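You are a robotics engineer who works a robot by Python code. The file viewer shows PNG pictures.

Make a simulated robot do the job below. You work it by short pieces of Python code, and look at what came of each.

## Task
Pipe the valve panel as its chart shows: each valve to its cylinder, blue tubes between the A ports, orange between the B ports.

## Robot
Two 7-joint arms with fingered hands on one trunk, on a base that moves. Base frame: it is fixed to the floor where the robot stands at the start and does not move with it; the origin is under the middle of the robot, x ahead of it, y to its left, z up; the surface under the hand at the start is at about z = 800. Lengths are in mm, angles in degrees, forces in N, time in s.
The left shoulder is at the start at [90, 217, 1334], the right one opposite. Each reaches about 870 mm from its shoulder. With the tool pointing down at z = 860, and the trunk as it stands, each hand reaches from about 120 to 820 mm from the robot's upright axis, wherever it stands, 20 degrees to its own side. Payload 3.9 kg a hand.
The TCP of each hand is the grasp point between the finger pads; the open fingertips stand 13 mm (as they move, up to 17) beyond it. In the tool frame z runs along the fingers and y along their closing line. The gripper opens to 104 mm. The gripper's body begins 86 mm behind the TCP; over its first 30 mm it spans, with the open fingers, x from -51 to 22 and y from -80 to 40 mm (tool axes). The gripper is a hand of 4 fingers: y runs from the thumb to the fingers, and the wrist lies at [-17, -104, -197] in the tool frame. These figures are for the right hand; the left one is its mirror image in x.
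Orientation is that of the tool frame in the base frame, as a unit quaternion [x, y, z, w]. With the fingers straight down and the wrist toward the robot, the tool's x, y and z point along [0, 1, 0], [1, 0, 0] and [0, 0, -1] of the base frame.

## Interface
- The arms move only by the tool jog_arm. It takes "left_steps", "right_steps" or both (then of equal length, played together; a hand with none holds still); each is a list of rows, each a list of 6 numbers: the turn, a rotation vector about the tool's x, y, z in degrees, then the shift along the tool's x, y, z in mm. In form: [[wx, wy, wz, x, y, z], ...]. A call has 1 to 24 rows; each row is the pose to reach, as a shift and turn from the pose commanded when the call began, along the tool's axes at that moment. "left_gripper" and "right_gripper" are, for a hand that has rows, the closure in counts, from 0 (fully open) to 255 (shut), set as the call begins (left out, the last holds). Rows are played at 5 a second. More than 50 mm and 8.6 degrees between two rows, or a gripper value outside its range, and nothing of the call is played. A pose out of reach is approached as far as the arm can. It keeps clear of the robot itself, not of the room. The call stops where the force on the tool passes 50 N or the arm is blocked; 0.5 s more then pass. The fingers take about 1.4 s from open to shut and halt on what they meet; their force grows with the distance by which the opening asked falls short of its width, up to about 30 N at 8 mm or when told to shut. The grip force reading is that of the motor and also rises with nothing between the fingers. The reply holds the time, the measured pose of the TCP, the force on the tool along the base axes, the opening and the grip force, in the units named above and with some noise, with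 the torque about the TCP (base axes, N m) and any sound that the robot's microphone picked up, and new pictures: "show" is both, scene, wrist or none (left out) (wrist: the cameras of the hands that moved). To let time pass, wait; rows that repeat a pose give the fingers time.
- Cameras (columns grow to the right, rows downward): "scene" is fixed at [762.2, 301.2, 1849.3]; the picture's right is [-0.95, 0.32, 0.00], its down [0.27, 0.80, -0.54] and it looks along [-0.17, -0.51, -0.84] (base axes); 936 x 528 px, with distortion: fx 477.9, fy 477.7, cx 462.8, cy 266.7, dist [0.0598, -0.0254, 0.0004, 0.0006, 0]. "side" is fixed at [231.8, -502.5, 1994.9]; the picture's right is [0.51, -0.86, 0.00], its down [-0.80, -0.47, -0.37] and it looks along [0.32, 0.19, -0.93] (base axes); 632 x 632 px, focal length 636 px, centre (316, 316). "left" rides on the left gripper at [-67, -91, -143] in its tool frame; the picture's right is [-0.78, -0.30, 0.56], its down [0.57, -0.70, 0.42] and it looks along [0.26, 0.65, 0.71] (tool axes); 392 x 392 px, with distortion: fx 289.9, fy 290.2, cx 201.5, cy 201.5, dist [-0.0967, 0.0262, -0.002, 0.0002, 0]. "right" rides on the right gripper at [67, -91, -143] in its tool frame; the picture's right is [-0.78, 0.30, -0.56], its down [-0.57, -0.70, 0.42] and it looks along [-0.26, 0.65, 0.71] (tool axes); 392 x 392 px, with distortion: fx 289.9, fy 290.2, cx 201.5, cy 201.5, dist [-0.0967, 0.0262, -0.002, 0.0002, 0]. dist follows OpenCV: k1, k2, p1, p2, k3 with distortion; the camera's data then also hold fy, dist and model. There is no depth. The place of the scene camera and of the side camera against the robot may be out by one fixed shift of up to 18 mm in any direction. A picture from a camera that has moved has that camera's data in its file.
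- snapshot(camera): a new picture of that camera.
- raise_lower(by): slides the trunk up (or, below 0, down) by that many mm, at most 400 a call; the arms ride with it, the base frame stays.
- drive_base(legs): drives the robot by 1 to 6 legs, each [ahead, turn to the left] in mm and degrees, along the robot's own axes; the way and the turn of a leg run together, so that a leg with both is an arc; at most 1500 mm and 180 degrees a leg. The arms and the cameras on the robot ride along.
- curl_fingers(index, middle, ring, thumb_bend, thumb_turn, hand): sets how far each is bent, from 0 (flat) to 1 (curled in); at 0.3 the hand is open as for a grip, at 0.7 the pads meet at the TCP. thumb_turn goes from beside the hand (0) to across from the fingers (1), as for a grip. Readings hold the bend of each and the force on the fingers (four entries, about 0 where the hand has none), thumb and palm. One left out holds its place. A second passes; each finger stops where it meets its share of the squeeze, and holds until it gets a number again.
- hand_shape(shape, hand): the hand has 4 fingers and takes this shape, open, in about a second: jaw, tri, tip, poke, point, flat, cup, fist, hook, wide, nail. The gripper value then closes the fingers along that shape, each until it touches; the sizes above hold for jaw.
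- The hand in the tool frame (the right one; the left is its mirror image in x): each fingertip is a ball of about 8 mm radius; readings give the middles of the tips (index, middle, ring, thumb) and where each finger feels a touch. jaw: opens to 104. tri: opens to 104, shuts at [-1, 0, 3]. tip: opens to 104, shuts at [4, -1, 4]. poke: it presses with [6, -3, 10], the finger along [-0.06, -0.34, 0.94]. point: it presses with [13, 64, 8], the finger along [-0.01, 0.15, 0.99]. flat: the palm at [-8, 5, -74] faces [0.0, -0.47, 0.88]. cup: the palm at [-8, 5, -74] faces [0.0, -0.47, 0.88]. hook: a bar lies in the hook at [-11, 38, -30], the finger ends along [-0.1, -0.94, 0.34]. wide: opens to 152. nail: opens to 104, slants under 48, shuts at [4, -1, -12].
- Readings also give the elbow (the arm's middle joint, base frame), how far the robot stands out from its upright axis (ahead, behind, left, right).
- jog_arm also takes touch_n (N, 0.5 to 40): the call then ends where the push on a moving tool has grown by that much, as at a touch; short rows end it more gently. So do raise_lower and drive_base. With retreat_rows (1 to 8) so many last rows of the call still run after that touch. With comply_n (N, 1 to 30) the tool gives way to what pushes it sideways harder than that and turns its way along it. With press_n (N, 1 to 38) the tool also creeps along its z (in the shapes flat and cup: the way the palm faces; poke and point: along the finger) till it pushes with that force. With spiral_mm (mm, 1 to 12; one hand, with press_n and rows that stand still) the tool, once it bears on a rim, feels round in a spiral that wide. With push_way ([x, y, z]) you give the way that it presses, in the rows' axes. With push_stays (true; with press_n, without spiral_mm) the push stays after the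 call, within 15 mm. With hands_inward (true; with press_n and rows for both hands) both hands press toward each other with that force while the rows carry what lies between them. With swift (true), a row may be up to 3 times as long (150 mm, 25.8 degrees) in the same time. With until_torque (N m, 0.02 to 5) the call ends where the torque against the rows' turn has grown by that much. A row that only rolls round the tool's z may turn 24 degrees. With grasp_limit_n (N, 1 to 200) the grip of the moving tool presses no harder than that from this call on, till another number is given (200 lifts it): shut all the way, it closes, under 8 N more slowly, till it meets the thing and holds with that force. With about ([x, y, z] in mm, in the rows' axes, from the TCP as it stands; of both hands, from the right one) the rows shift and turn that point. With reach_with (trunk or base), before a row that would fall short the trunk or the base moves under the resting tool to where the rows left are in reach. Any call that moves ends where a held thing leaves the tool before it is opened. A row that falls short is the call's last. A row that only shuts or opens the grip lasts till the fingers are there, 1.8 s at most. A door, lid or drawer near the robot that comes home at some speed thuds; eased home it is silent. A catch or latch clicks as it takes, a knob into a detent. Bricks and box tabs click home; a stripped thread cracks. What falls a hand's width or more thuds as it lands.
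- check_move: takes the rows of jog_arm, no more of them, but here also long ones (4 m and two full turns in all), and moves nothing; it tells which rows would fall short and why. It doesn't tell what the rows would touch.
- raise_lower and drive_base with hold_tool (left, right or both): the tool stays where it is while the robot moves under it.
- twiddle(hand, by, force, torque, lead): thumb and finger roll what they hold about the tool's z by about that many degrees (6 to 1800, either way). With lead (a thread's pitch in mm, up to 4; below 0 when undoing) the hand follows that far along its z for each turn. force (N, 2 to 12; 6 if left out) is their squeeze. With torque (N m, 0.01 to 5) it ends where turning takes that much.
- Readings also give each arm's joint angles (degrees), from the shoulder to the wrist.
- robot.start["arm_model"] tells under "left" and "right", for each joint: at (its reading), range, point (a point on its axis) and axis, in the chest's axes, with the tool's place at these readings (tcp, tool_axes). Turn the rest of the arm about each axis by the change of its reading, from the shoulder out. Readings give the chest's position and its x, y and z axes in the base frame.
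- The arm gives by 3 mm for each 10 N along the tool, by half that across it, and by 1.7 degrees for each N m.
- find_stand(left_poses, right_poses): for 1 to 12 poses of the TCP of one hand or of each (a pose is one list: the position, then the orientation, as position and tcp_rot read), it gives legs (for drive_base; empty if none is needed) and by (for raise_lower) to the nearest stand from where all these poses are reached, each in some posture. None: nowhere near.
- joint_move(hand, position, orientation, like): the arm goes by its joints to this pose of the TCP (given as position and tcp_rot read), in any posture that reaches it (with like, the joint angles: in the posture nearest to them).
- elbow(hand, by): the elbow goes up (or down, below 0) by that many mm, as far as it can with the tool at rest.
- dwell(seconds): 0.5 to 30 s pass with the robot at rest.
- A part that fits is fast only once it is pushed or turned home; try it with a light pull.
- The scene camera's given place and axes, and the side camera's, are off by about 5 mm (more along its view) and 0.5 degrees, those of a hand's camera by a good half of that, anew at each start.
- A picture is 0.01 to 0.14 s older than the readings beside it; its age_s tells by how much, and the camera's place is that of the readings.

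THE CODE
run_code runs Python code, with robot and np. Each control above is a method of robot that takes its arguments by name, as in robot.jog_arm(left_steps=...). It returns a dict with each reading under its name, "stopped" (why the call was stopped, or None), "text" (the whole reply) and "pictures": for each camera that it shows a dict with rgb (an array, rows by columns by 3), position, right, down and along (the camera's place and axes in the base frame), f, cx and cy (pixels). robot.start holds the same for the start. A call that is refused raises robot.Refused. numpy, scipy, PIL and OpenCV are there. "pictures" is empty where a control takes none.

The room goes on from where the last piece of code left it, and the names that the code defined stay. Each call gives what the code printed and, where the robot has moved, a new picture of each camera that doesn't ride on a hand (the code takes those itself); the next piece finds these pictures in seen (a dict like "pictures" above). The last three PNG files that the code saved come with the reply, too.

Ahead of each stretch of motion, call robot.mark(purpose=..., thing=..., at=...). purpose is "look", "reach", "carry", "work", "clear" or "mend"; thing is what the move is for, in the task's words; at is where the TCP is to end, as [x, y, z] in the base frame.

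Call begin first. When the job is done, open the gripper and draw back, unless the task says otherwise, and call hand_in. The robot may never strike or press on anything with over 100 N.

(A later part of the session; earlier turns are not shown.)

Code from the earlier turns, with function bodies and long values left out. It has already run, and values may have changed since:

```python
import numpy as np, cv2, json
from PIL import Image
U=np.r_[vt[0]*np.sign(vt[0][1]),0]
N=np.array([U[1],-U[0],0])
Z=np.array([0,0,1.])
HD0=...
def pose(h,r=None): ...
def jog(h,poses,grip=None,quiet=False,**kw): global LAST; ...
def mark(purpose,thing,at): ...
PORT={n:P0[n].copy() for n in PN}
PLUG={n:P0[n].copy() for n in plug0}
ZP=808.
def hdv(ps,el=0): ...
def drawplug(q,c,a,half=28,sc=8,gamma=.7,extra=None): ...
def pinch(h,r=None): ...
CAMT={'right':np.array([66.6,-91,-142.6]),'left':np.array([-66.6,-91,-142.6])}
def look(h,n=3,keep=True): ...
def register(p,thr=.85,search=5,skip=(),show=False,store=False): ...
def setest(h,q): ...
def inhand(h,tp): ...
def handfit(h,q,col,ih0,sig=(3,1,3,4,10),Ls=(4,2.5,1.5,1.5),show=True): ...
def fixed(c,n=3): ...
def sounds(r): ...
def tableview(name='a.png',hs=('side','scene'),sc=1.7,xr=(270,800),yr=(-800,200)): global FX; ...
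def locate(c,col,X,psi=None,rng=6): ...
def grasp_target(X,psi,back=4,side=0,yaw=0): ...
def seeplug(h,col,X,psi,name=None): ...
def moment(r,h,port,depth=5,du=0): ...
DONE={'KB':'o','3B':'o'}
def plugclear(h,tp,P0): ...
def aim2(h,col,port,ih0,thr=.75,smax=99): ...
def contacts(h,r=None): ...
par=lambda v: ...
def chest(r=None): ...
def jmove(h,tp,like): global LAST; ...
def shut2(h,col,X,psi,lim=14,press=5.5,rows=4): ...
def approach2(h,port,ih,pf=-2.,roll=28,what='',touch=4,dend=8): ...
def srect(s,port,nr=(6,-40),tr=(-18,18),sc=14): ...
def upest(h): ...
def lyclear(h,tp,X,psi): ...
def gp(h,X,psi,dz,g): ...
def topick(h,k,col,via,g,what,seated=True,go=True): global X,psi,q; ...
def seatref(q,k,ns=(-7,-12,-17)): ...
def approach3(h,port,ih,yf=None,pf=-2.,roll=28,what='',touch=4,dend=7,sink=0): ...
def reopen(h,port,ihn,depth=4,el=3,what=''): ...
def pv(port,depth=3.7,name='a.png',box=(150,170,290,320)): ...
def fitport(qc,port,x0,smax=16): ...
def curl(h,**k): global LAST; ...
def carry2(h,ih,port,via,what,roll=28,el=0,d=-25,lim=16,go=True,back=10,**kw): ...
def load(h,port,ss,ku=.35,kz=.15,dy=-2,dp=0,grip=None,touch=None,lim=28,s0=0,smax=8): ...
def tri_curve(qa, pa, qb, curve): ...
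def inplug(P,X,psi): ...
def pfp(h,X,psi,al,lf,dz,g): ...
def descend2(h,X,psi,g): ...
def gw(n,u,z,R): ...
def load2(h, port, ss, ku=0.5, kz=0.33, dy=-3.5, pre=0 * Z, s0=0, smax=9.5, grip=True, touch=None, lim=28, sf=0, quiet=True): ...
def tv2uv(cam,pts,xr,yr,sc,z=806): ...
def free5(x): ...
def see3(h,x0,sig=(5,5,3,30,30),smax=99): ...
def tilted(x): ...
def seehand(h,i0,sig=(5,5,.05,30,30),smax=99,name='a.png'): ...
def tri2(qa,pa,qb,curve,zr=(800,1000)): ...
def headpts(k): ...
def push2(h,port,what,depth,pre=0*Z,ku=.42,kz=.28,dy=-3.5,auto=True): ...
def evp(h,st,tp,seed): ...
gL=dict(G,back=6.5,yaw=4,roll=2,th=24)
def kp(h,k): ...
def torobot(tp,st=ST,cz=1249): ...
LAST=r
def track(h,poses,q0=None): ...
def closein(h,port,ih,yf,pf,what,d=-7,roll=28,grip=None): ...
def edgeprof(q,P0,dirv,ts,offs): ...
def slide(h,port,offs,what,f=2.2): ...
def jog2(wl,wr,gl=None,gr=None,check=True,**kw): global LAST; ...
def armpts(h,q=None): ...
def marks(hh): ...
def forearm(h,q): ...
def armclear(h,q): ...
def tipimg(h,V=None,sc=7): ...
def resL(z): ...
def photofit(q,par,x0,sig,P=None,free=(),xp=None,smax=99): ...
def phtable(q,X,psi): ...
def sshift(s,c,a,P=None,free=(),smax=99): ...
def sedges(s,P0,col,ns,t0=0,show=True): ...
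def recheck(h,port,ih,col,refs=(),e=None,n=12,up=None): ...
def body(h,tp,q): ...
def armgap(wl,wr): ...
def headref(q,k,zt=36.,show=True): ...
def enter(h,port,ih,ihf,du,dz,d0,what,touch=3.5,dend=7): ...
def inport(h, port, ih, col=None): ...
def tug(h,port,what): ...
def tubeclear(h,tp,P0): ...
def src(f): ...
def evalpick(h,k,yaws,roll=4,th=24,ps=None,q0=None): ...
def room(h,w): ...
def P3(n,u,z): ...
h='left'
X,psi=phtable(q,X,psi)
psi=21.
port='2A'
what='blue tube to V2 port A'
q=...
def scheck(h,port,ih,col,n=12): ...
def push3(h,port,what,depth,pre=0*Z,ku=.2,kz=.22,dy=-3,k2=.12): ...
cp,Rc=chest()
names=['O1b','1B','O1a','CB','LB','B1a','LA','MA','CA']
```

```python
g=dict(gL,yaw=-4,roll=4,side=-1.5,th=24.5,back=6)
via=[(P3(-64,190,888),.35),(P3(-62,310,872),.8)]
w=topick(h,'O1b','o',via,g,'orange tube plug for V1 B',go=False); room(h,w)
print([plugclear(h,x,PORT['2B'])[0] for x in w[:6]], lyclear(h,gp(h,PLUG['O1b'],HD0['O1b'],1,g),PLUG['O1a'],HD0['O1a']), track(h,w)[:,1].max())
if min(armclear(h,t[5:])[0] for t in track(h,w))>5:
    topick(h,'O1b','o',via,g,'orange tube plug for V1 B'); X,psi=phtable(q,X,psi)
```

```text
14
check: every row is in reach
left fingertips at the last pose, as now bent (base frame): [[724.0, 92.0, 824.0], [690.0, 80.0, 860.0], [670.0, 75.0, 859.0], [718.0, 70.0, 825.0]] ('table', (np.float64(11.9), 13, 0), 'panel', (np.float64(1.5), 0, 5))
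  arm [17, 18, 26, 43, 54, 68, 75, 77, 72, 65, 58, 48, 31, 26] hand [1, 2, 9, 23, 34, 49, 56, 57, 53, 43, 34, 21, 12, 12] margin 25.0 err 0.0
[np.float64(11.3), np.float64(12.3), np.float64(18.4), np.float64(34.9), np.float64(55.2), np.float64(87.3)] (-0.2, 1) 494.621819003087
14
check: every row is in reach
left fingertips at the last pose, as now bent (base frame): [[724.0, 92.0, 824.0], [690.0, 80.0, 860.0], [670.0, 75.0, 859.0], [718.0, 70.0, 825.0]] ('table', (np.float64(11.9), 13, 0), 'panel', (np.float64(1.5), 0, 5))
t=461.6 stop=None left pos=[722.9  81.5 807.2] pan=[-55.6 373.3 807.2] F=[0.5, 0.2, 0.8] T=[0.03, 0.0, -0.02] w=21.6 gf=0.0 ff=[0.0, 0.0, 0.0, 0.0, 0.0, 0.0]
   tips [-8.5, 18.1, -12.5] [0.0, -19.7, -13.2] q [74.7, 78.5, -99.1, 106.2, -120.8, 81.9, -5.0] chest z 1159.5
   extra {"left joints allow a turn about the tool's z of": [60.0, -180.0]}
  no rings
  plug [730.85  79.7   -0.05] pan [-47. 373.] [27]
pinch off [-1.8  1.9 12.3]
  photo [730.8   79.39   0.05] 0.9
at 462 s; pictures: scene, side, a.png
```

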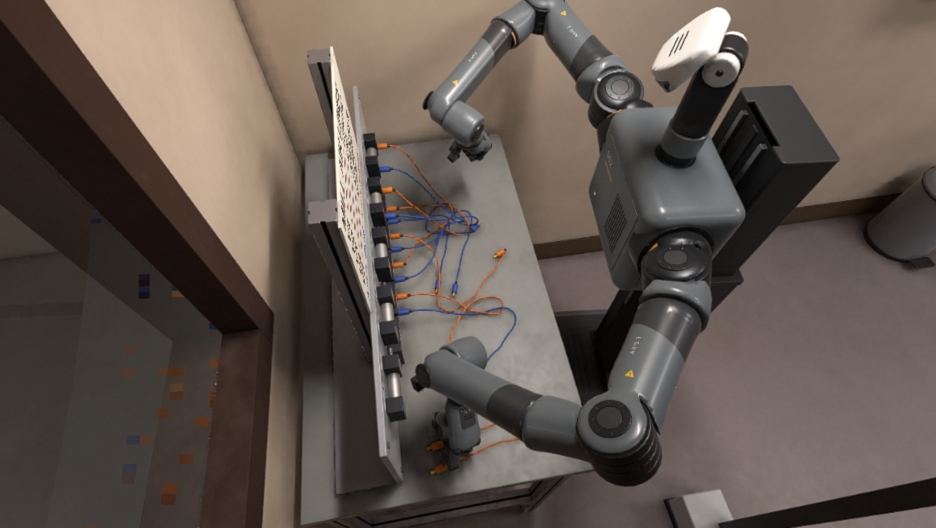

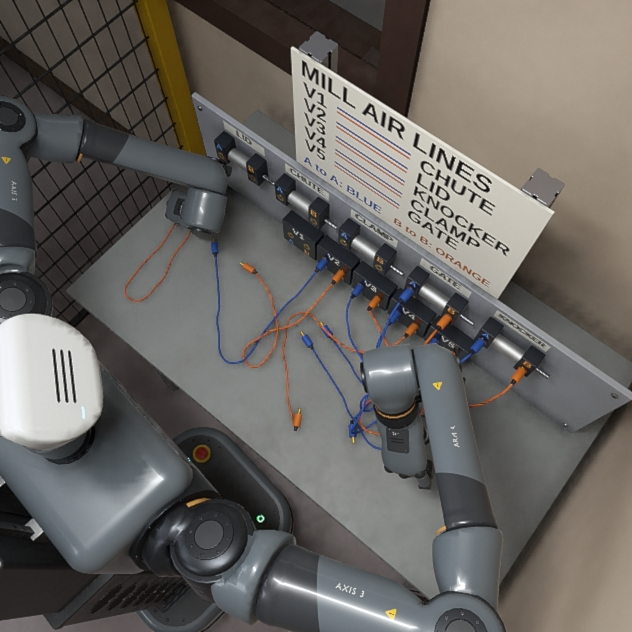

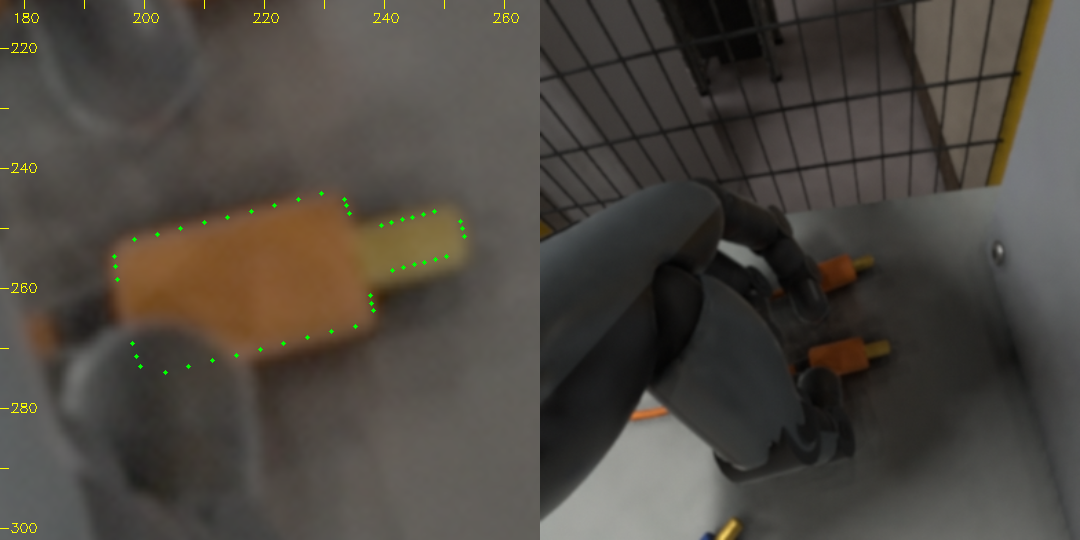

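```python
def settle(h,n=6):
    # the hand's pose from fresh pictures' camera data
    ps=[];Rs=[]
    for i in range(n):
        c=robot.snapshot(camera=h)['pictures'][h]; ps.append(np.array(c['position'])); Rs.append(np.c_[c['right'],c['down'],c['along']])
    return np.array(ps),np.array(Rs)
ps,Rs=settle(h); print(ps.round(1)); p,R=pose(h); print('from LAST',(p+R@CAMT[h]).round(1)); tg=gp(h,PLUG['O1b'],HD0['O1b'],14,g); print('commanded',(tg[0]+tg[1]@CAMT[h]).round(1))
q,X,psi=seeplug(h,'o',X,psi); X,psi=phtable(q,X,psi)
print('pinch off',(pinch(h)-grasp_target(X,psi,g['back'],g['side'])[0]).round(1))
Image.fromarray(np.hstack([drawplug(q,X,hdv(psi),half=45,sc=6,gamma=.55),cv2.resize(q['rgb'],(540,540))])).save('a.png')
```

```text
[[739.1  13.3 975.2]
 [739.1  13.3 975.2]
 [739.1  13.3 975.2]
 [739.1  13.3 975.2]
 [739.1  13.3 975.2]
 [739.1  13.3 975.2]]
from LAST [738.5  12.7 974.9]
commanded [741.2  10.6 976.8]
  no rings
  plug [731.21  80.04  -0.04] pan [-47. 373.] [25]
  photo [731.12  79.75  -0.04] 0.9
pinch off [-1.8  3.7 12.4]
at 462 s; pictures: a.png
```

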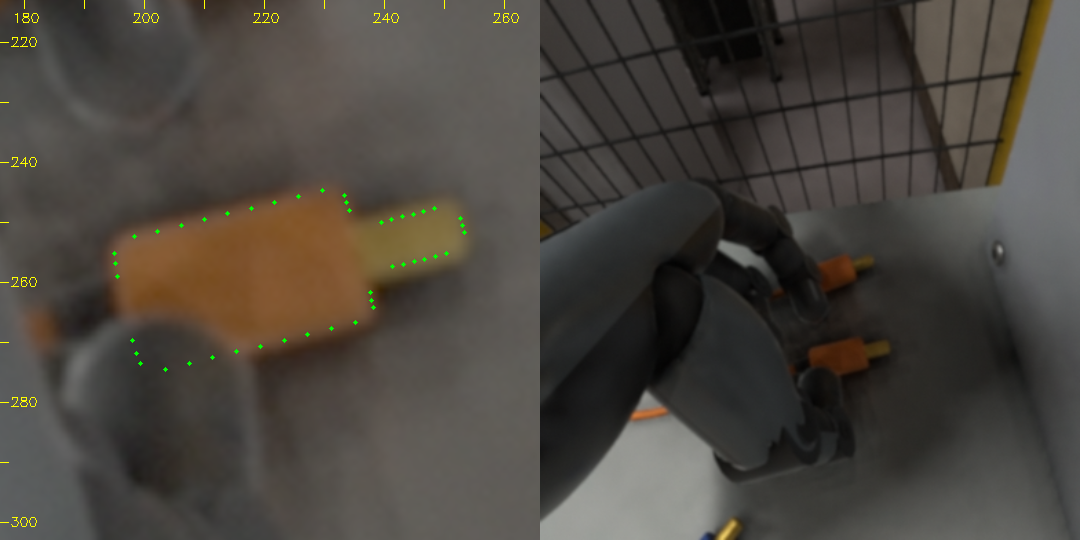

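```python
g['back']=6.2
r=descend2(h,X,psi,g)
if pinch(h)[2]-ZP<3.3:
    q,ih,im=shut2(h,'o',X,psi-6,lim=16)
    x,pf,P,rms=photofit(q,inhand(h,q['tp']),ih,[5,5,.05,30,.5]); print(x.round(2),rms)
    Image.fromarray(np.hstack([im,cv2.resize(q['rgb'],(540,540))])).save('a.png')
```

```text
t=463.6 stop=stopped in row 8 (left hand): the force on the tool changed by as much as was asked; the commanded pose now lies on the row's line, as far along as the tool got left pos=[725.6  76.8 795.6] pan=[-52.2 369.  795.6] F=[0.1, -0.4, 0.1] T=[0.02, -0.02, 0.01] w=22.3 gf=0.0 ff=[0.5, 0.0, 0.0, 0.1, 0.0, 0.0]
   tips [-8.5, 18.1, -12.5] [0.0, -19.7, -13.2] q [73.6, 76.4, -99.1, 104.6, -121.4, 81.4, -4.1] chest z 1159.4
   extra {'left_touch': [[-4.4, 21.6, -5.2], None, None, None], "left joints allow a turn about the tool's z of": [60.0, -190.0], 'stopped in row 8 (left hand)': "the force on the tool changed by as much as was asked; the commanded pose now lies on the row's line, as far along as the tool got"}
   pinch height 0.4 off [ 0.2 -1.9] [[-4.4, 21.6, -5.2], None, None, None]
t=465.9 stop=None left pos=[724.7  76.5 794.9] pan=[-53.  368.6 794.9] F=[0.0, 0.4, 4.8] T=[0.0, 0.0, -0.01] w=8.8 gf=16.1 ff=[15.5, 0.1, 0.0, 0.0, 16.1, 0.0]
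   tips [-7.5, 8.7, -12.7] [0.3, -12.9, -14.0] q [73.4, 76.3, -99.1, 104.5, -121.6, 81.3, -4.0] chest z 1159.5
   extra {'left_mean force': [0.24, 0.24, 5.68], 'left_touch': [[-5.4, 6.0, -11.6], None, None, [-0.8, -5.9, -12.0]], 'right_mean force': [-0.15, -0.01, -0.14], "left joints allow a turn about the tool's z of": [60.0, -280.0]}
  plug [730.24  76.04  -7.68] pan [-47. 369.] [23]
  gripped [ 6.24 -0.49  0.14 -3.88  0.17] [array([-0.7,  8. , -0.7]), array([-2.5, -4.6, -1.5])]
[ 6.44 -0.41  0.14 -5.15  0.11] 1.0907168863191545
at 466 s; pictures: scene, side, a.png
```

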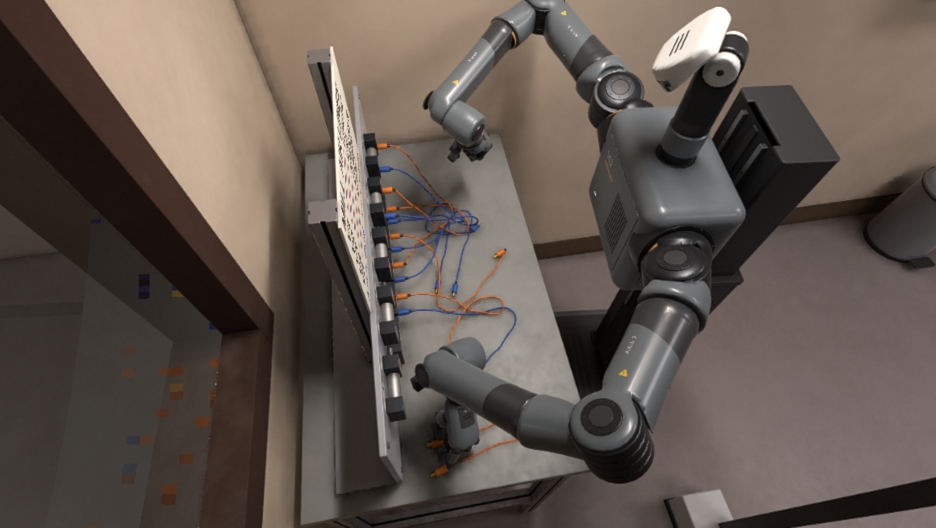

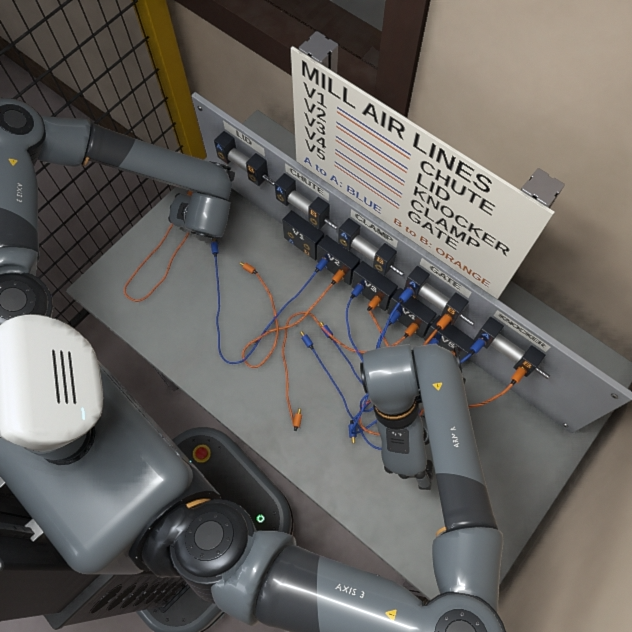

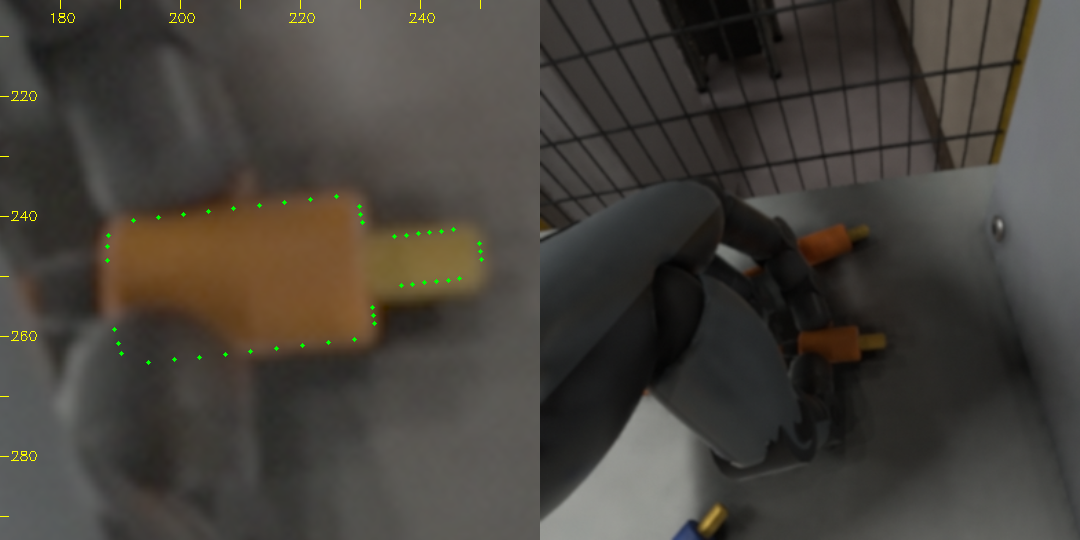

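```python
port='1B'; what='orange tube to V1 port B'
ih=(x+ih)/2; ih[2]=-1.1; ih[1]=-.6; ih[3]=-5; ih[4]=0
via=[(P3(-100,335,862),.2),(P3(-165,235,882),.5),(P3(-150,145,876),.8)]
w=carry2(h,ih,port,via,what,d=-30,back=0,v=40,w=7,go=False); room(h,w); print([plugclear(h,x_,PORT['2A'])[0] for x_ in w[-4:]])
armgap(w,[pose('right')])
if min(armclear(h,t[5:])[0] for t in track(h,w))>5:
    r=carry2(h,ih,port,via,what,d=-30,back=0,v=40,w=7)
    print(contacts(h)); ih[2]=.75*upest(h)-.5-.3
    q,ih2,im=aim2(h,'o',port,ih,thr=.7); Image.fromarray(im).save('b.png'); scheck(h,port,ih2,'o')
```

```text
14
check: every row is in reach
left fingertips at the last pose, as now bent (base frame): [[683.0, -148.0, 850.0], [652.0, -145.0, 889.0], [632.0, -149.0, 891.0], [678.0, -168.0, 860.0]] ('table', (np.float64(1.8), 0, 0), 'panel', (np.float64(13.4), 0, 19))
  arm [26, 27, 40, 65, 89, 112, 135, 149, 144, 138, 121, 87, 60, 47] hand [13, 13, 23, 45, 70, 97, 123, 139, 134, 128, 110, 72, 43, 28] margin 15.0 err 0.0
[np.float64(101.1), np.float64(65.5), np.float64(40.4), np.float64(30.8)]
arm gap [385, 382, 366, 339, 311, 287, 264, 239, 210, 181, 176, 191, 205, 214]
  left room (26, 'heads') margin 15.0 err 0.0 | right room (45, 'wall') margin 11.0 err 0.0
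14
check: every row is in reach
left fingertips at the last pose, as now bent (base frame): [[683.0, -148.0, 850.0], [652.0, -145.0, 889.0], [632.0, -149.0, 891.0], [678.0, -168.0, 860.0]] ('table', (np.float64(1.8), 0, 0), 'panel', (np.float64(13.4), 0, 19))
t=469.3 stop=None left pos=[ 681.5 -161.9  841.3] pan=[-59.4 126.4 841.3] F=[0.5, 0.2, -0.2] T=[-0.02, 0.0, -0.02] w=7.7 gf=16.0 ff=[12.5, 0.0, 0.0, 0.1, 12.8, 0.1]
   tips [-8.5, 9.4, -11.5] [1.1, -13.1, -14.2] q [76.4, 58.2, -86.2, 103.8, -105.7, 79.5, 8.6] chest z 1161.1
   extra {'left_touch': [[-5.7, 4.1, -11.9], None, None, [-1.3, -7.1, -12.0]], "left joints allow a turn about the tool's z of": [90.0, -320.0]}
[array([-0.1,  6.2, -0.2]), array([-1.8, -5.7, -1.2])]
  reg ['1A', '1B'] shift [ 0.21  0.72  0.77  0.01 -0.    0.01] res [0.1 0.1]
  edge [  5.8  -0.4  -1.3 -10.2  -0.3] photo [ 6.16 -2.13 -1.32 -5.5  -0.08] rms 1.2 
  tip rel port [-30.49   1.56  -0.09] axis [-0.6  0.1]
[-30.49   1.56  -0.09] zf -0.48 apparent tip 1.6 slope -0.012 expected pin 1.65 body 1.77 upper edge -5.39
 pin [(2.4, 37), (2.4, 46), (2.4, 49), (2.5, 49)]
 body [(2.9, 29), (3.0, 29), (3.1, 29), (3.1, 30), (3.2, 31)]
   edges [-3.91 10.34] centre 3.22 width 14.3 levels [86.  8. 51.]
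at 469 s; pictures: scene, side, b.png, a.png
```

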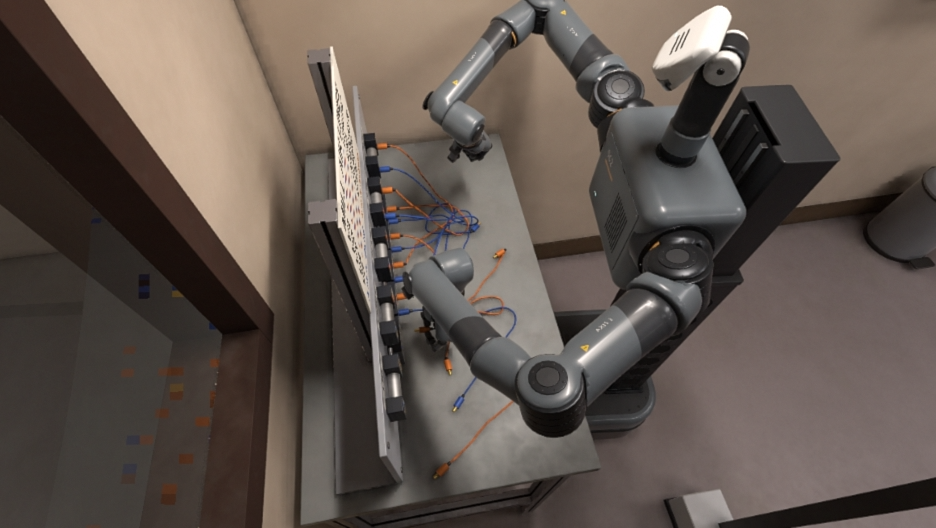

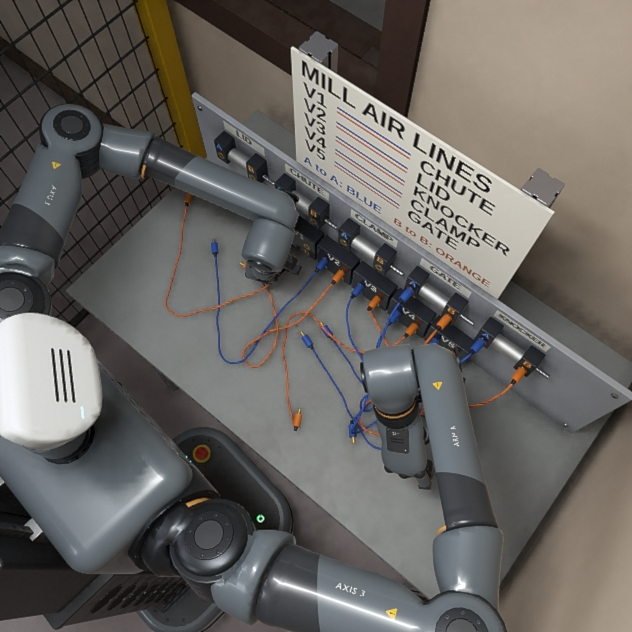

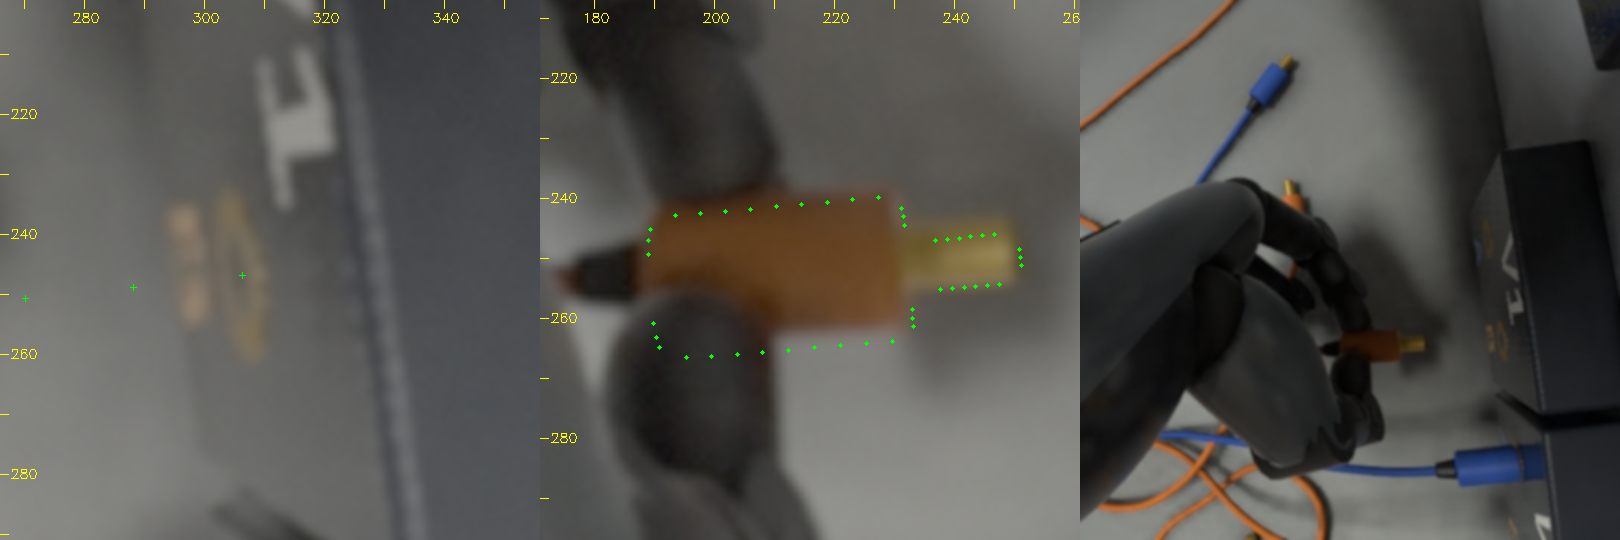

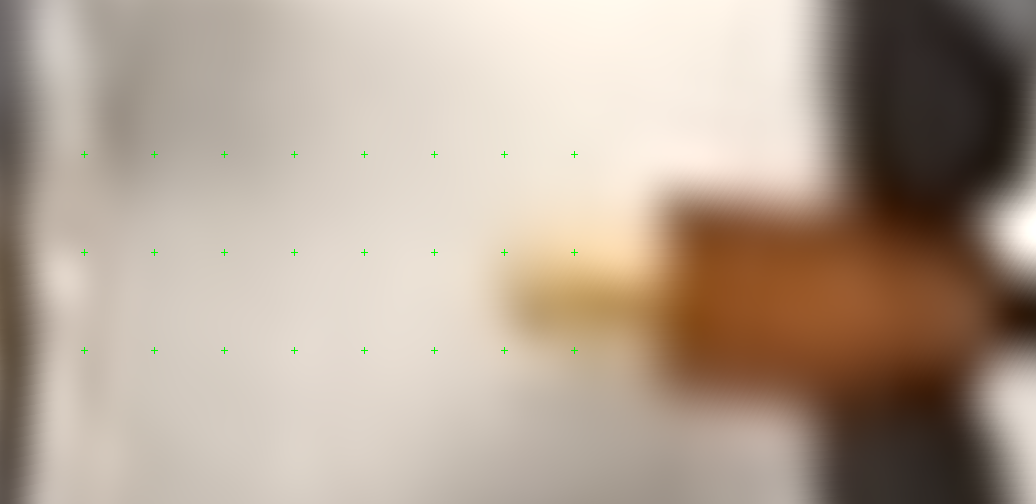

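```python
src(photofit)
V=look(h,5); q=register(V,thr=.7); setest(h,q)
e=handfit(h,q,'o',np.array([6,-.7,-1.3,-8.5,0]),sig=(3,3,.2,6,2.5),Ls=(2.5,1.5,1.5),show=False); print(e.round(2))
ims=[]
for x0 in(e,np.array([6.1,-.7,-1.3,-8.5,0])):
    x0=x0.copy(); x0[2]=-1.3
    x,pf,P,rms=photofit(q,inhand(h,q['tp']),x0,[5,5,.05,30,4]); print(x.round(2),rms)
for x_ in(e,x):
    c,a=inhand(h,q['tp'])(x_); ims.append(drawplug(q,c,a,half=45,sc=7,gamma=.55))
Image.fromarray(np.hstack(ims)).save('a.png')
```

```text
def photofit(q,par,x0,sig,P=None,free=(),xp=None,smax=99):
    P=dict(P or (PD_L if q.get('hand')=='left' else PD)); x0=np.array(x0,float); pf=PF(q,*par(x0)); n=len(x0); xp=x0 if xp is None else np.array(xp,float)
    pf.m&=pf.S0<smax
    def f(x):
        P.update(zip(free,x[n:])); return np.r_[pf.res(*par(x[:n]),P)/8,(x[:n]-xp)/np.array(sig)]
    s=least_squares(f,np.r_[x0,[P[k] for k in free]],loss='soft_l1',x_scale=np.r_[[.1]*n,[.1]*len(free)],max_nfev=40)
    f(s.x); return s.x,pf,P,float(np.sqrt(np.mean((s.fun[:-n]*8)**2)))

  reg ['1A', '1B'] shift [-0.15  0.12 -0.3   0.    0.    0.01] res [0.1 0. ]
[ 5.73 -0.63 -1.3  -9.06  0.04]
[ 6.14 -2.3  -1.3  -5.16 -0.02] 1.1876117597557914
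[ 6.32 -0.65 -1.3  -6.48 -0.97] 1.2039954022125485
at 469 s; pictures: a.png
```

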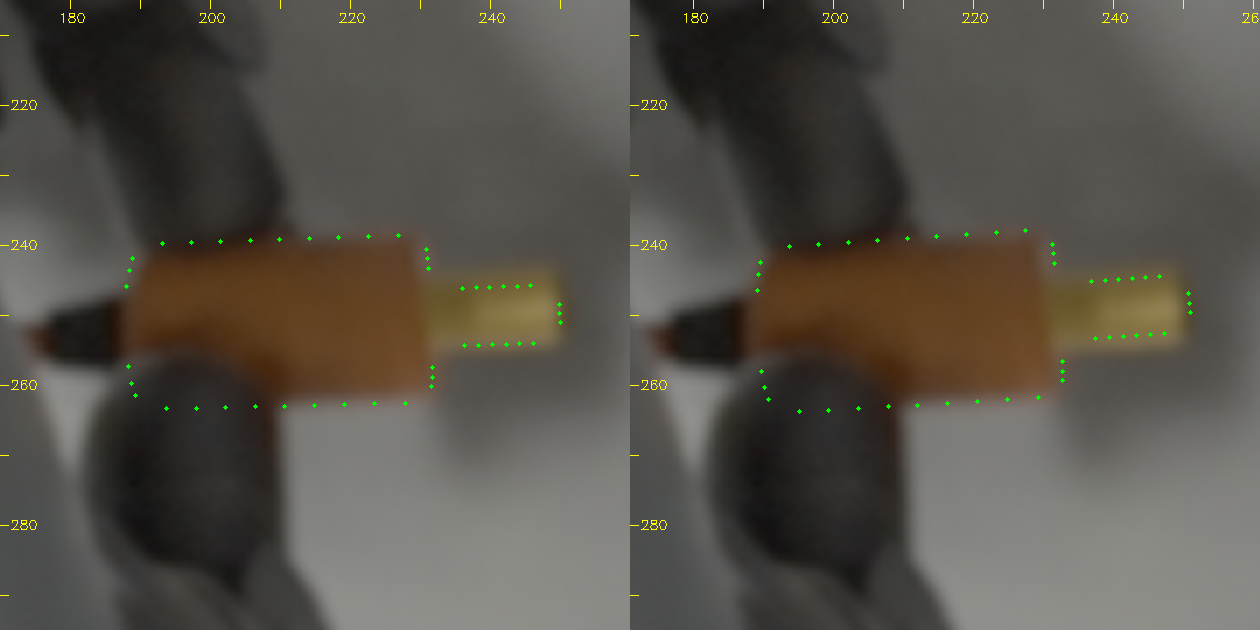

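```python
ih=np.array([6.25,-.65,-1.3,-7.,-.8])
ihf=closein(h,port,ih,-6,-.8,what)
ih2,rel_,qc=recheck(h,port,ih,'o',refs=('2A',))
```

```text
at home ('cam n max', np.float64(20.5), 'z', np.float64(1027.0), np.float64(1057.0), 'u', np.float64(131.0)) ('table', (np.float64(37.5), 0, 1), 'panel', (np.float64(4.6), 0, 5))
t=470.5 stop=None left pos=[ 702.3 -169.3  844.4] pan=[-37.7 122.3 844.4] F=[-0.5, -0.6, -1.8] T=[0.0, -0.04, 0.01] w=6.8 gf=16.5 ff=[13.7, 0.0, 0.0, 0.0, 14.0, 0.0]
   tips [-8.5, 9.4, -11.5] [1.1, -13.1, -14.2] q [76.8, 56.0, -85.6, 98.7, -104.9, 79.8, 6.9] chest z 1161.0
   extra {'left_touch': [[-6.0, 4.0, -11.5], None, None, [-1.5, -7.6, -11.7]], "left joints allow a turn about the tool's z of": [90.0, -340.0]}
   [array([ 0.3,  6.2, -0.4]), array([-1.4, -6.1, -1.4])]
  in hand [ 6.29 -1.06 -1.3  -5.65 -0.32] 1.3 tip [-8.54 -1.88 -0.12] axis [0.5 0.1] contacts up -0.9
   2A seen at du,width [(np.float64(-0.57), np.float32(13.8)), (np.float64(-0.6), np.float32(13.7)), (np.float64(-0.61), np.float32(13.7))] rear end n -24.6
   edges [-9.09  5.84] centre -1.63 width 14.9 levels [73.  9. 47.]
  du -1.29 scene pin [(-2.5, 43), (-2.6, 45), (-2.6, 44), (-2.4, 42)] expected pin -1.27 body -1.35 upper edge -8.51 zf -0.48
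at 471 s; pictures: scene, side, a.png
```

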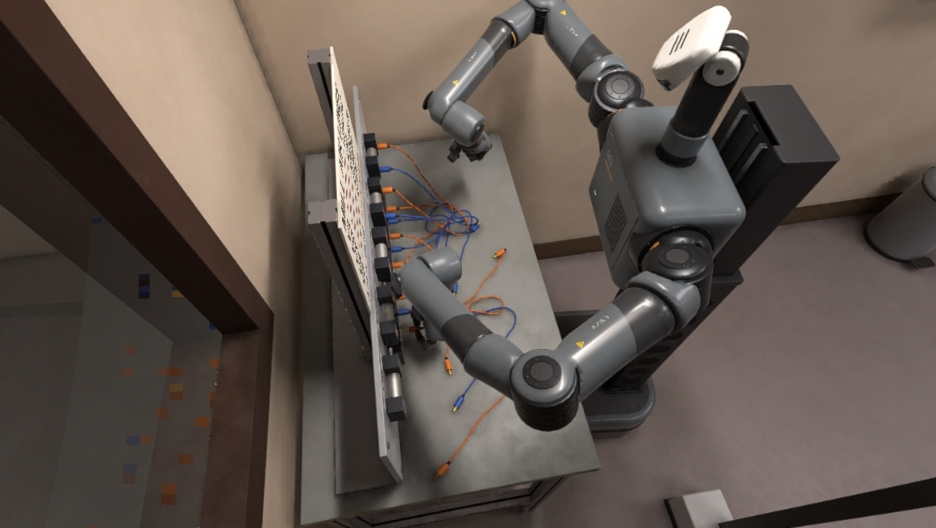

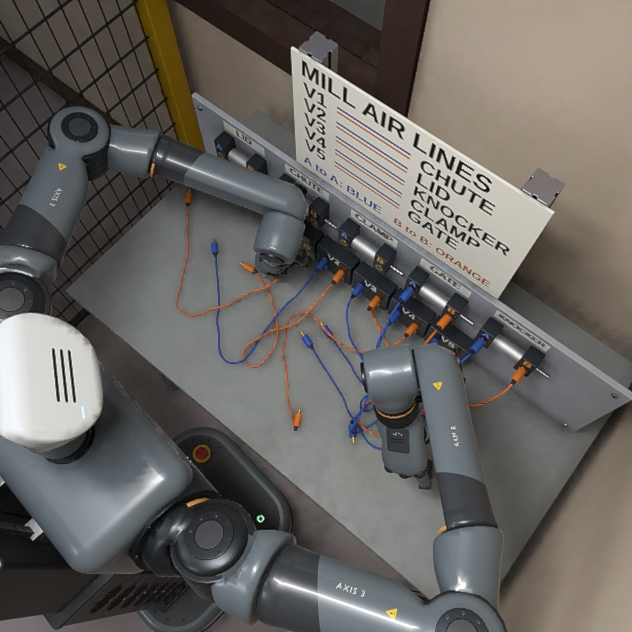

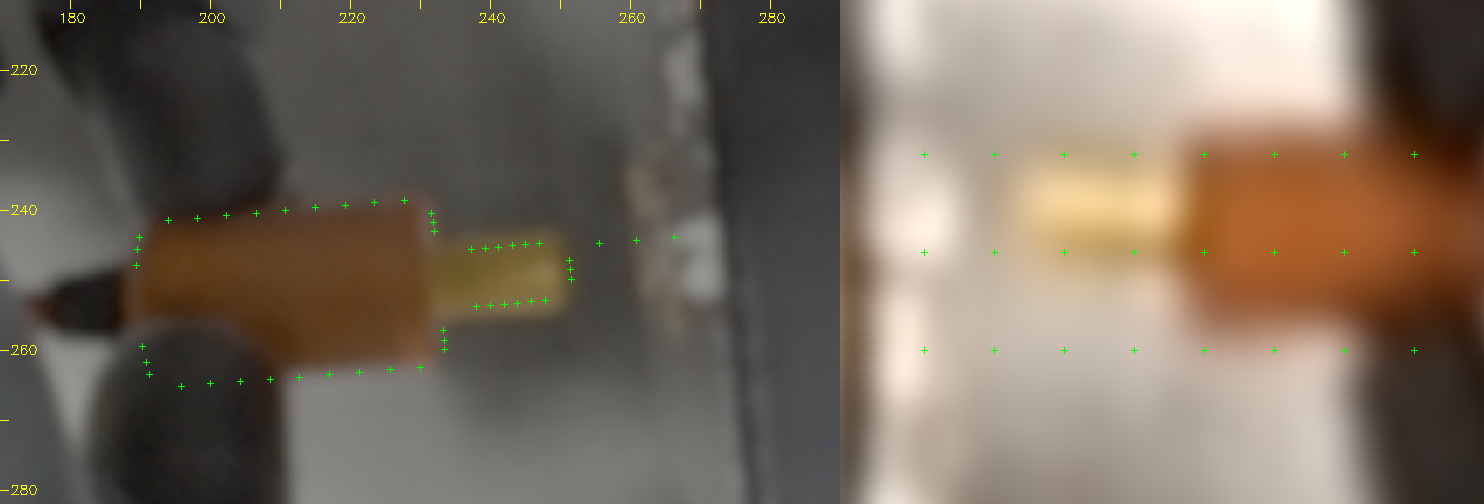

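```python
ih=ih2.copy()
r=enter(h,port,ih,ihf,-1.5,.2,rel_[0],what)
x,rel_,qc=inport(h,port,ih,'o')
```

```text
t=472.6 stop=stopped in row 7 (left hand): the force on the tool changed by as much as was asked; the commanded pose now lies on the row's line, as far along as the tool got left pos=[ 711.8 -169.8  845.7] pan=[-28.3 123.2 845.7] F=[-2.8, 0.3, 0.1] T=[0.02, -0.07, 0.01] w=6.7 gf=16.7 ff=[13.8, 0.0, 0.0, 0.1, 14.0, 0.0]
   tips [-8.5, 9.4, -11.5] [1.1, -13.1, -14.2] q [76.7, 55.7, -85.5, 97.0, -104.8, 79.5, 5.5] chest z 1161.0
   extra {'left_touch': [[-6.0, 3.6, -10.7], None, None, [-1.3, -8.1, -11.6]], "left joints allow a turn about the tool's z of": [90.0, -340.0], 'stopped in row 7 (left hand)': "the force on the tool changed by as much as was asked; the commanded pose now lies on the row's line, as far along as the tool got"}
   F n,u,z [-2.8 -0.1  0.1] moment about tip n,u,z [ 29. -36.  -2.] []
   [array([ 0.7,  5.8, -1.1]), array([-1.4, -6.6, -1.5])]
  in hand [ 5.8 -0.8 -1.3 -7.7 -1.2] 1.2 tip [ 0.2 -1.8  1.2] axis [-1.8  0.5] 10.4
   edges [-8.   6.5] centre -0.75 width 14.5 levels [59.  5. 41.]
   upper edge if in line -7.2
at 473 s; pictures: scene, side, a.png
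```

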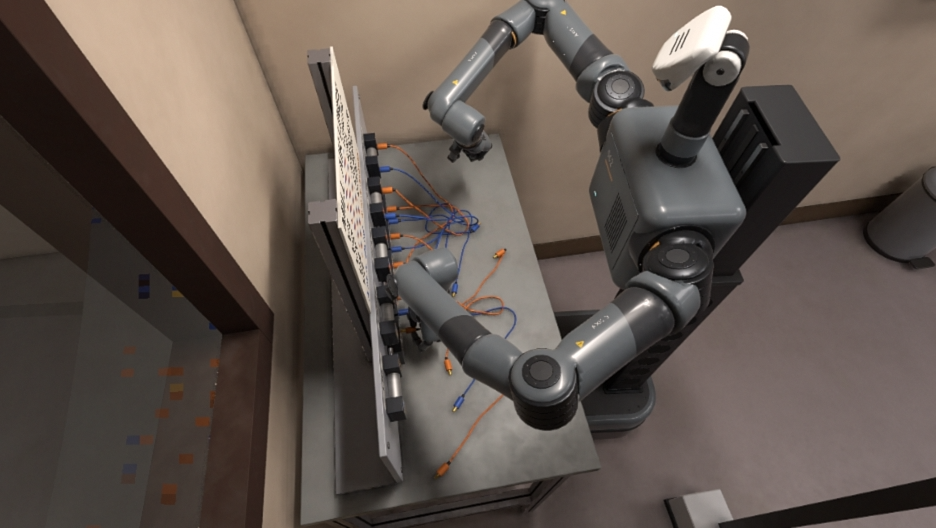

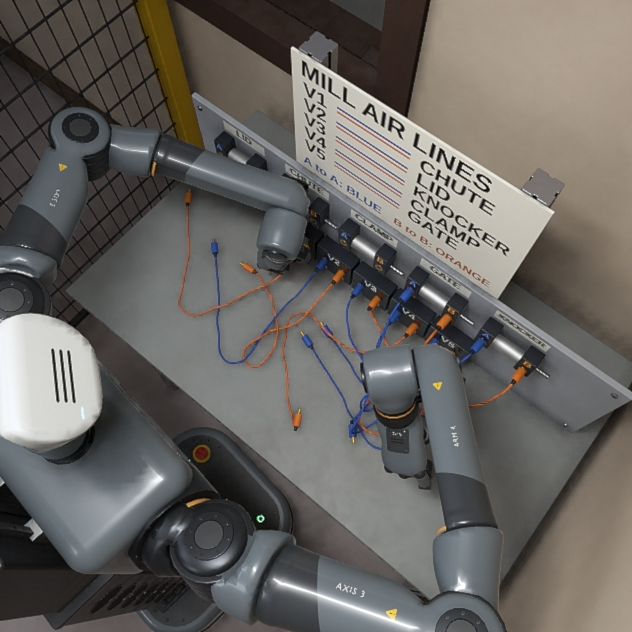

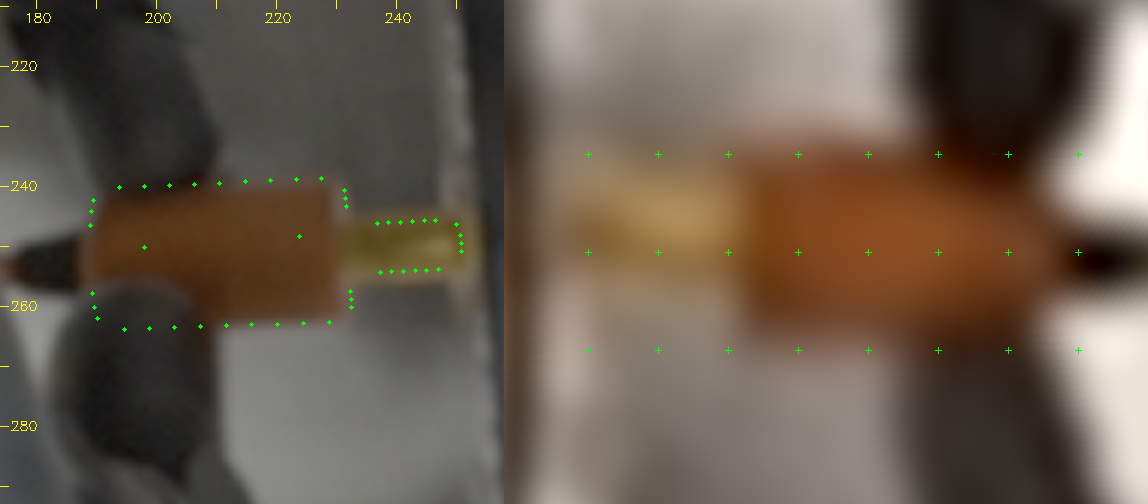

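```python
ih2,rel_,qc=recheck(h,port,x,'o',refs=('2A','2B'))
s=fixed('scene',12)
for k in('2A','2B'): print(k); sedges(s,PORT[k],DONE[k],np.array([-8.,-11,-14]))
```

```text
in hand [ 7.17 -0.63 -1.3  -9.46 -0.75] 2.8 tip [ 1.82 -1.82  1.29] axis [-3.1  1.7] contacts up -1.3
   2A seen at du,width [(np.float64(-1.3), np.float32(13.9)), (np.float64(-1.31), np.float32(13.8)), (np.float64(-1.38), np.float32(13.6))] rear end n -23.4
code122:10: RuntimeWarning: invalid value encountered in divide
  v=np.clip((y-y[:6].mean())/(y[-10:].mean()-y[:6].mean()),0,1)
   2B seen at du,width [(np.float64(-1.38), np.float32(23.5)), (np.float64(-1.25), np.float32(23.8)), (np.float64(-1.25), np.float32(23.8))] rear end n nan
   edges [-7.84  6.16] centre -0.84 width 14.0 levels [56.  6. 38.]
  du -0.51 scene pin [(-1.8, 28), (-1.8, 38), (-1.8, 45), (-1.7, 48)] expected pin -0.81 body -0.13 upper edge -7.28 zf -0.48
2A
   edges [-8.17  8.39] centre 0.11 width 16.6 levels [93. 47. 90.]
2B
   edges [-3.16  8.2 ] centre 2.52 width 11.4 levels [ 67.  69. 102.]
at 473 s; pictures: a.png
```

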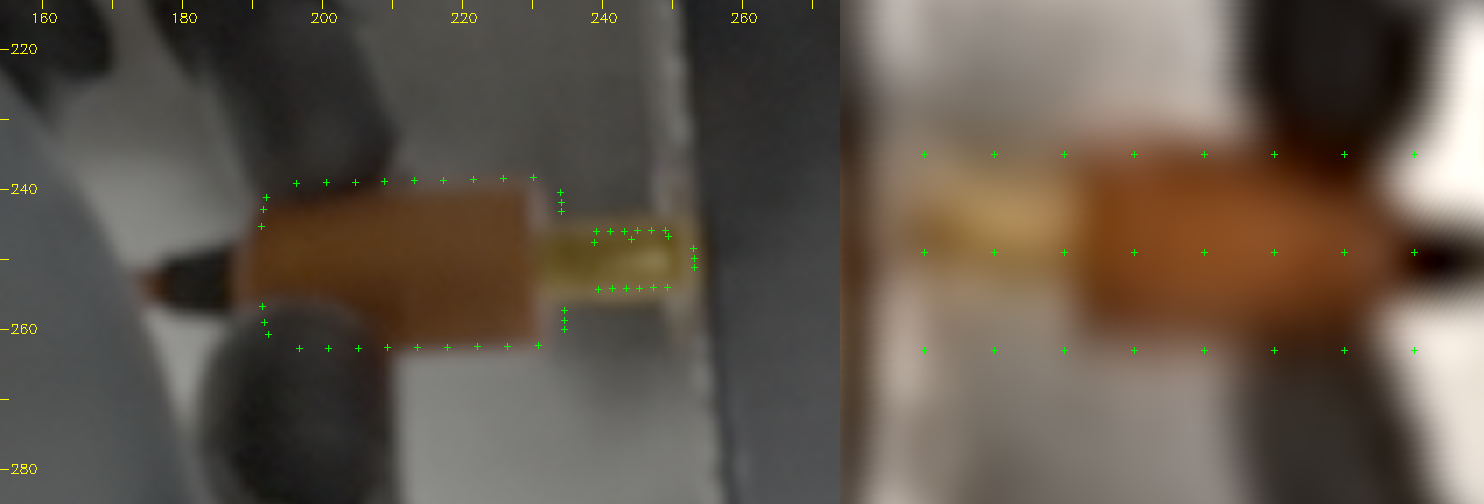

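```python
def reenter(h,port,ih,du,dz,what,back=2.3,touch=3.5):
    p,R=pose(h); o=-du*U-dz*Z
    w=[(p-back*.7*N+.1*o,R),(p-back*N+.8*o,R)]+[(p+d*N+o,R) for d in(-1.2,.1,1.4,2.7,4,5.3,6.4)]
    mark('work',what,p+10.5*N+o); r=jog(h,w,touch_n=touch+2.5); moment(r,h,port,depth=3); print('  ',contacts(h)); return r
r=reenter(h,port,x,-.55,1.6,what,touch=1)
x,rel_,qc=inport(h,port,x,'o')
```

```text
t=474.9 stop=stopped in row 9 (left hand): the force on the tool changed by as much as was asked; the commanded pose now lies on the row's line, as far along as the tool got left pos=[ 715.2 -169.7  841.2] pan=[-24.9 123.8 841.2] F=[-1.7, 0.4, -0.9] T=[-0.02, -0.02, 0.01] w=6.7 gf=16.4 ff=[15.0, 0.1, 0.0, 0.0, 15.4, 0.0]
   tips [-7.1, 7.8, -12.8] [1.1, -13.1, -14.2] q [76.5, 55.3, -85.5, 96.2, -104.9, 79.2, 5.1] chest z 1161.0
   extra {'left_touch': [[-6.2, 3.6, -10.9], None, None, [-2.2, -8.0, -11.9]], "left joints allow a turn about the tool's z of": [90.0, -340.0], 'stopped in row 9 (left hand)': "the force on the tool changed by as much as was asked; the commanded pose now lies on the row's line, as far along as the tool got"}
   F n,u,z [-1.7  0.1 -0.9] moment about tip n,u,z [-10. -23.  -3.] []
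   [array([ 0.8,  5.8, -0.9]), array([-0.8, -6.4, -0.9])]
  in hand [ 5.6 -0.8 -1.3 -6.3 -0.3] 1.3 tip [ 2.7 -0.8 -2.3] axis [-0.2  0.6] 13.2
   edges [-6.86  7.21] centre 0.17 width 14.1 levels [50.  5. 37.]
   upper edge if in line -7.2
at 475 s; pictures: scene, side, a.png
```

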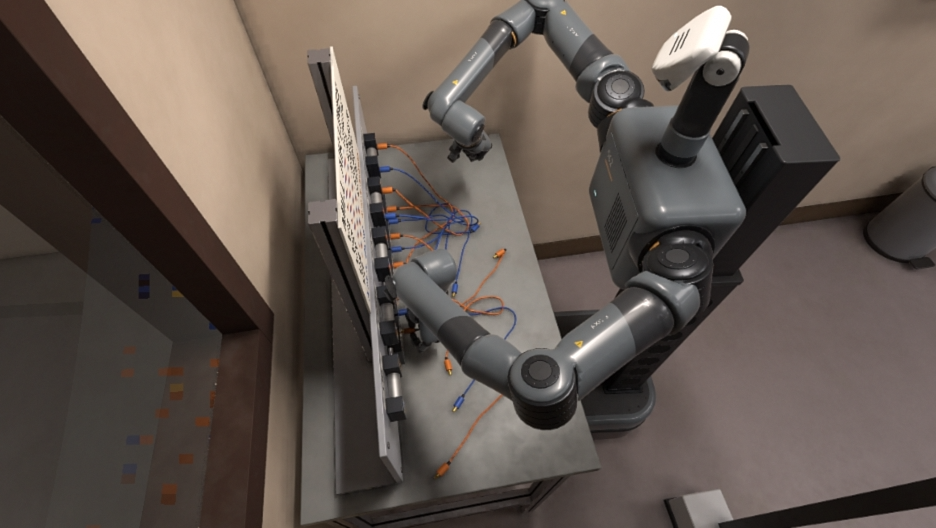

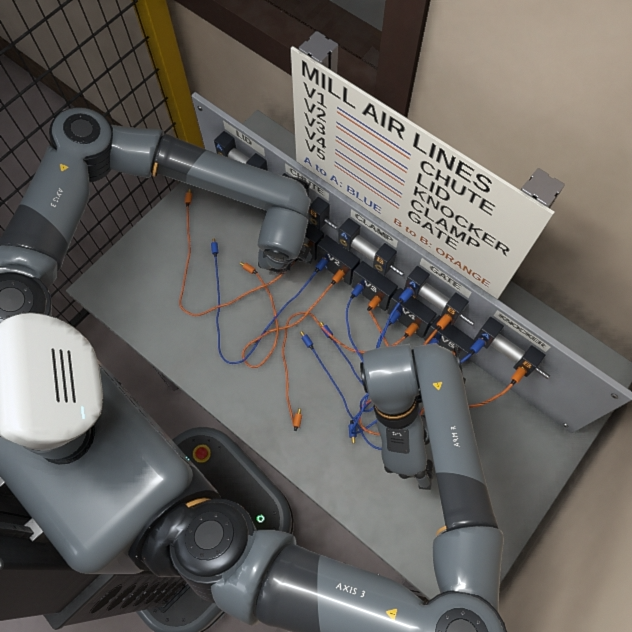

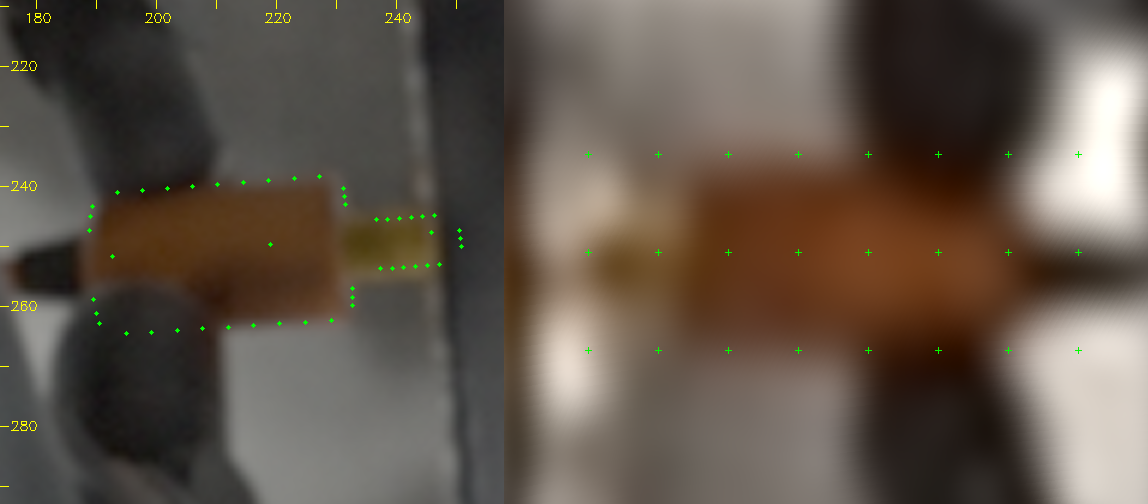

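```python
r=push3(h,port,what,3.1,pre=.7*Z,ku=.17,kz=.2,k2=.08)
if 'heard: snap' in sounds(r):
    F=tug(h,port,what); DONE[port]='o'
    tableview(sc=1.9,xr=(330,800),yr=(-560,220))
```

```text
t 476.6 None [-21.8 123.7 843. ] [27.3, 0.0, 0.0, 0.0, 26.4, 0.0] 4.9
   F n,u,z [-8.5  0.1 -1.2] moment about tip n,u,z [ -7. -30.  22.] []
   [array([-0.2,  7.1, -0.6]), array([-2.2, -5.8, -0.9])] 17.1
  t 478.1 None [-16.1 123.8 844. ] [29.7, 0.1, 0.1, 0.0, 29.2, 0.1] 4.9
   F n,u,z [-14.6   0.6  -1.8] moment about tip n,u,z [47. -9. 11.] ['heard: snap']
   [array([ 1.1,  6.8, -0.9]), array([-2.1, -5.6, -1.6])] 22.0
  pull [3.2 0.5 0.9] [] [array([ 1.6,  6.4, -0.2]), array([-1.5, -6.7, -0.4])]
at 479 s; pictures: scene, side, a.png
```

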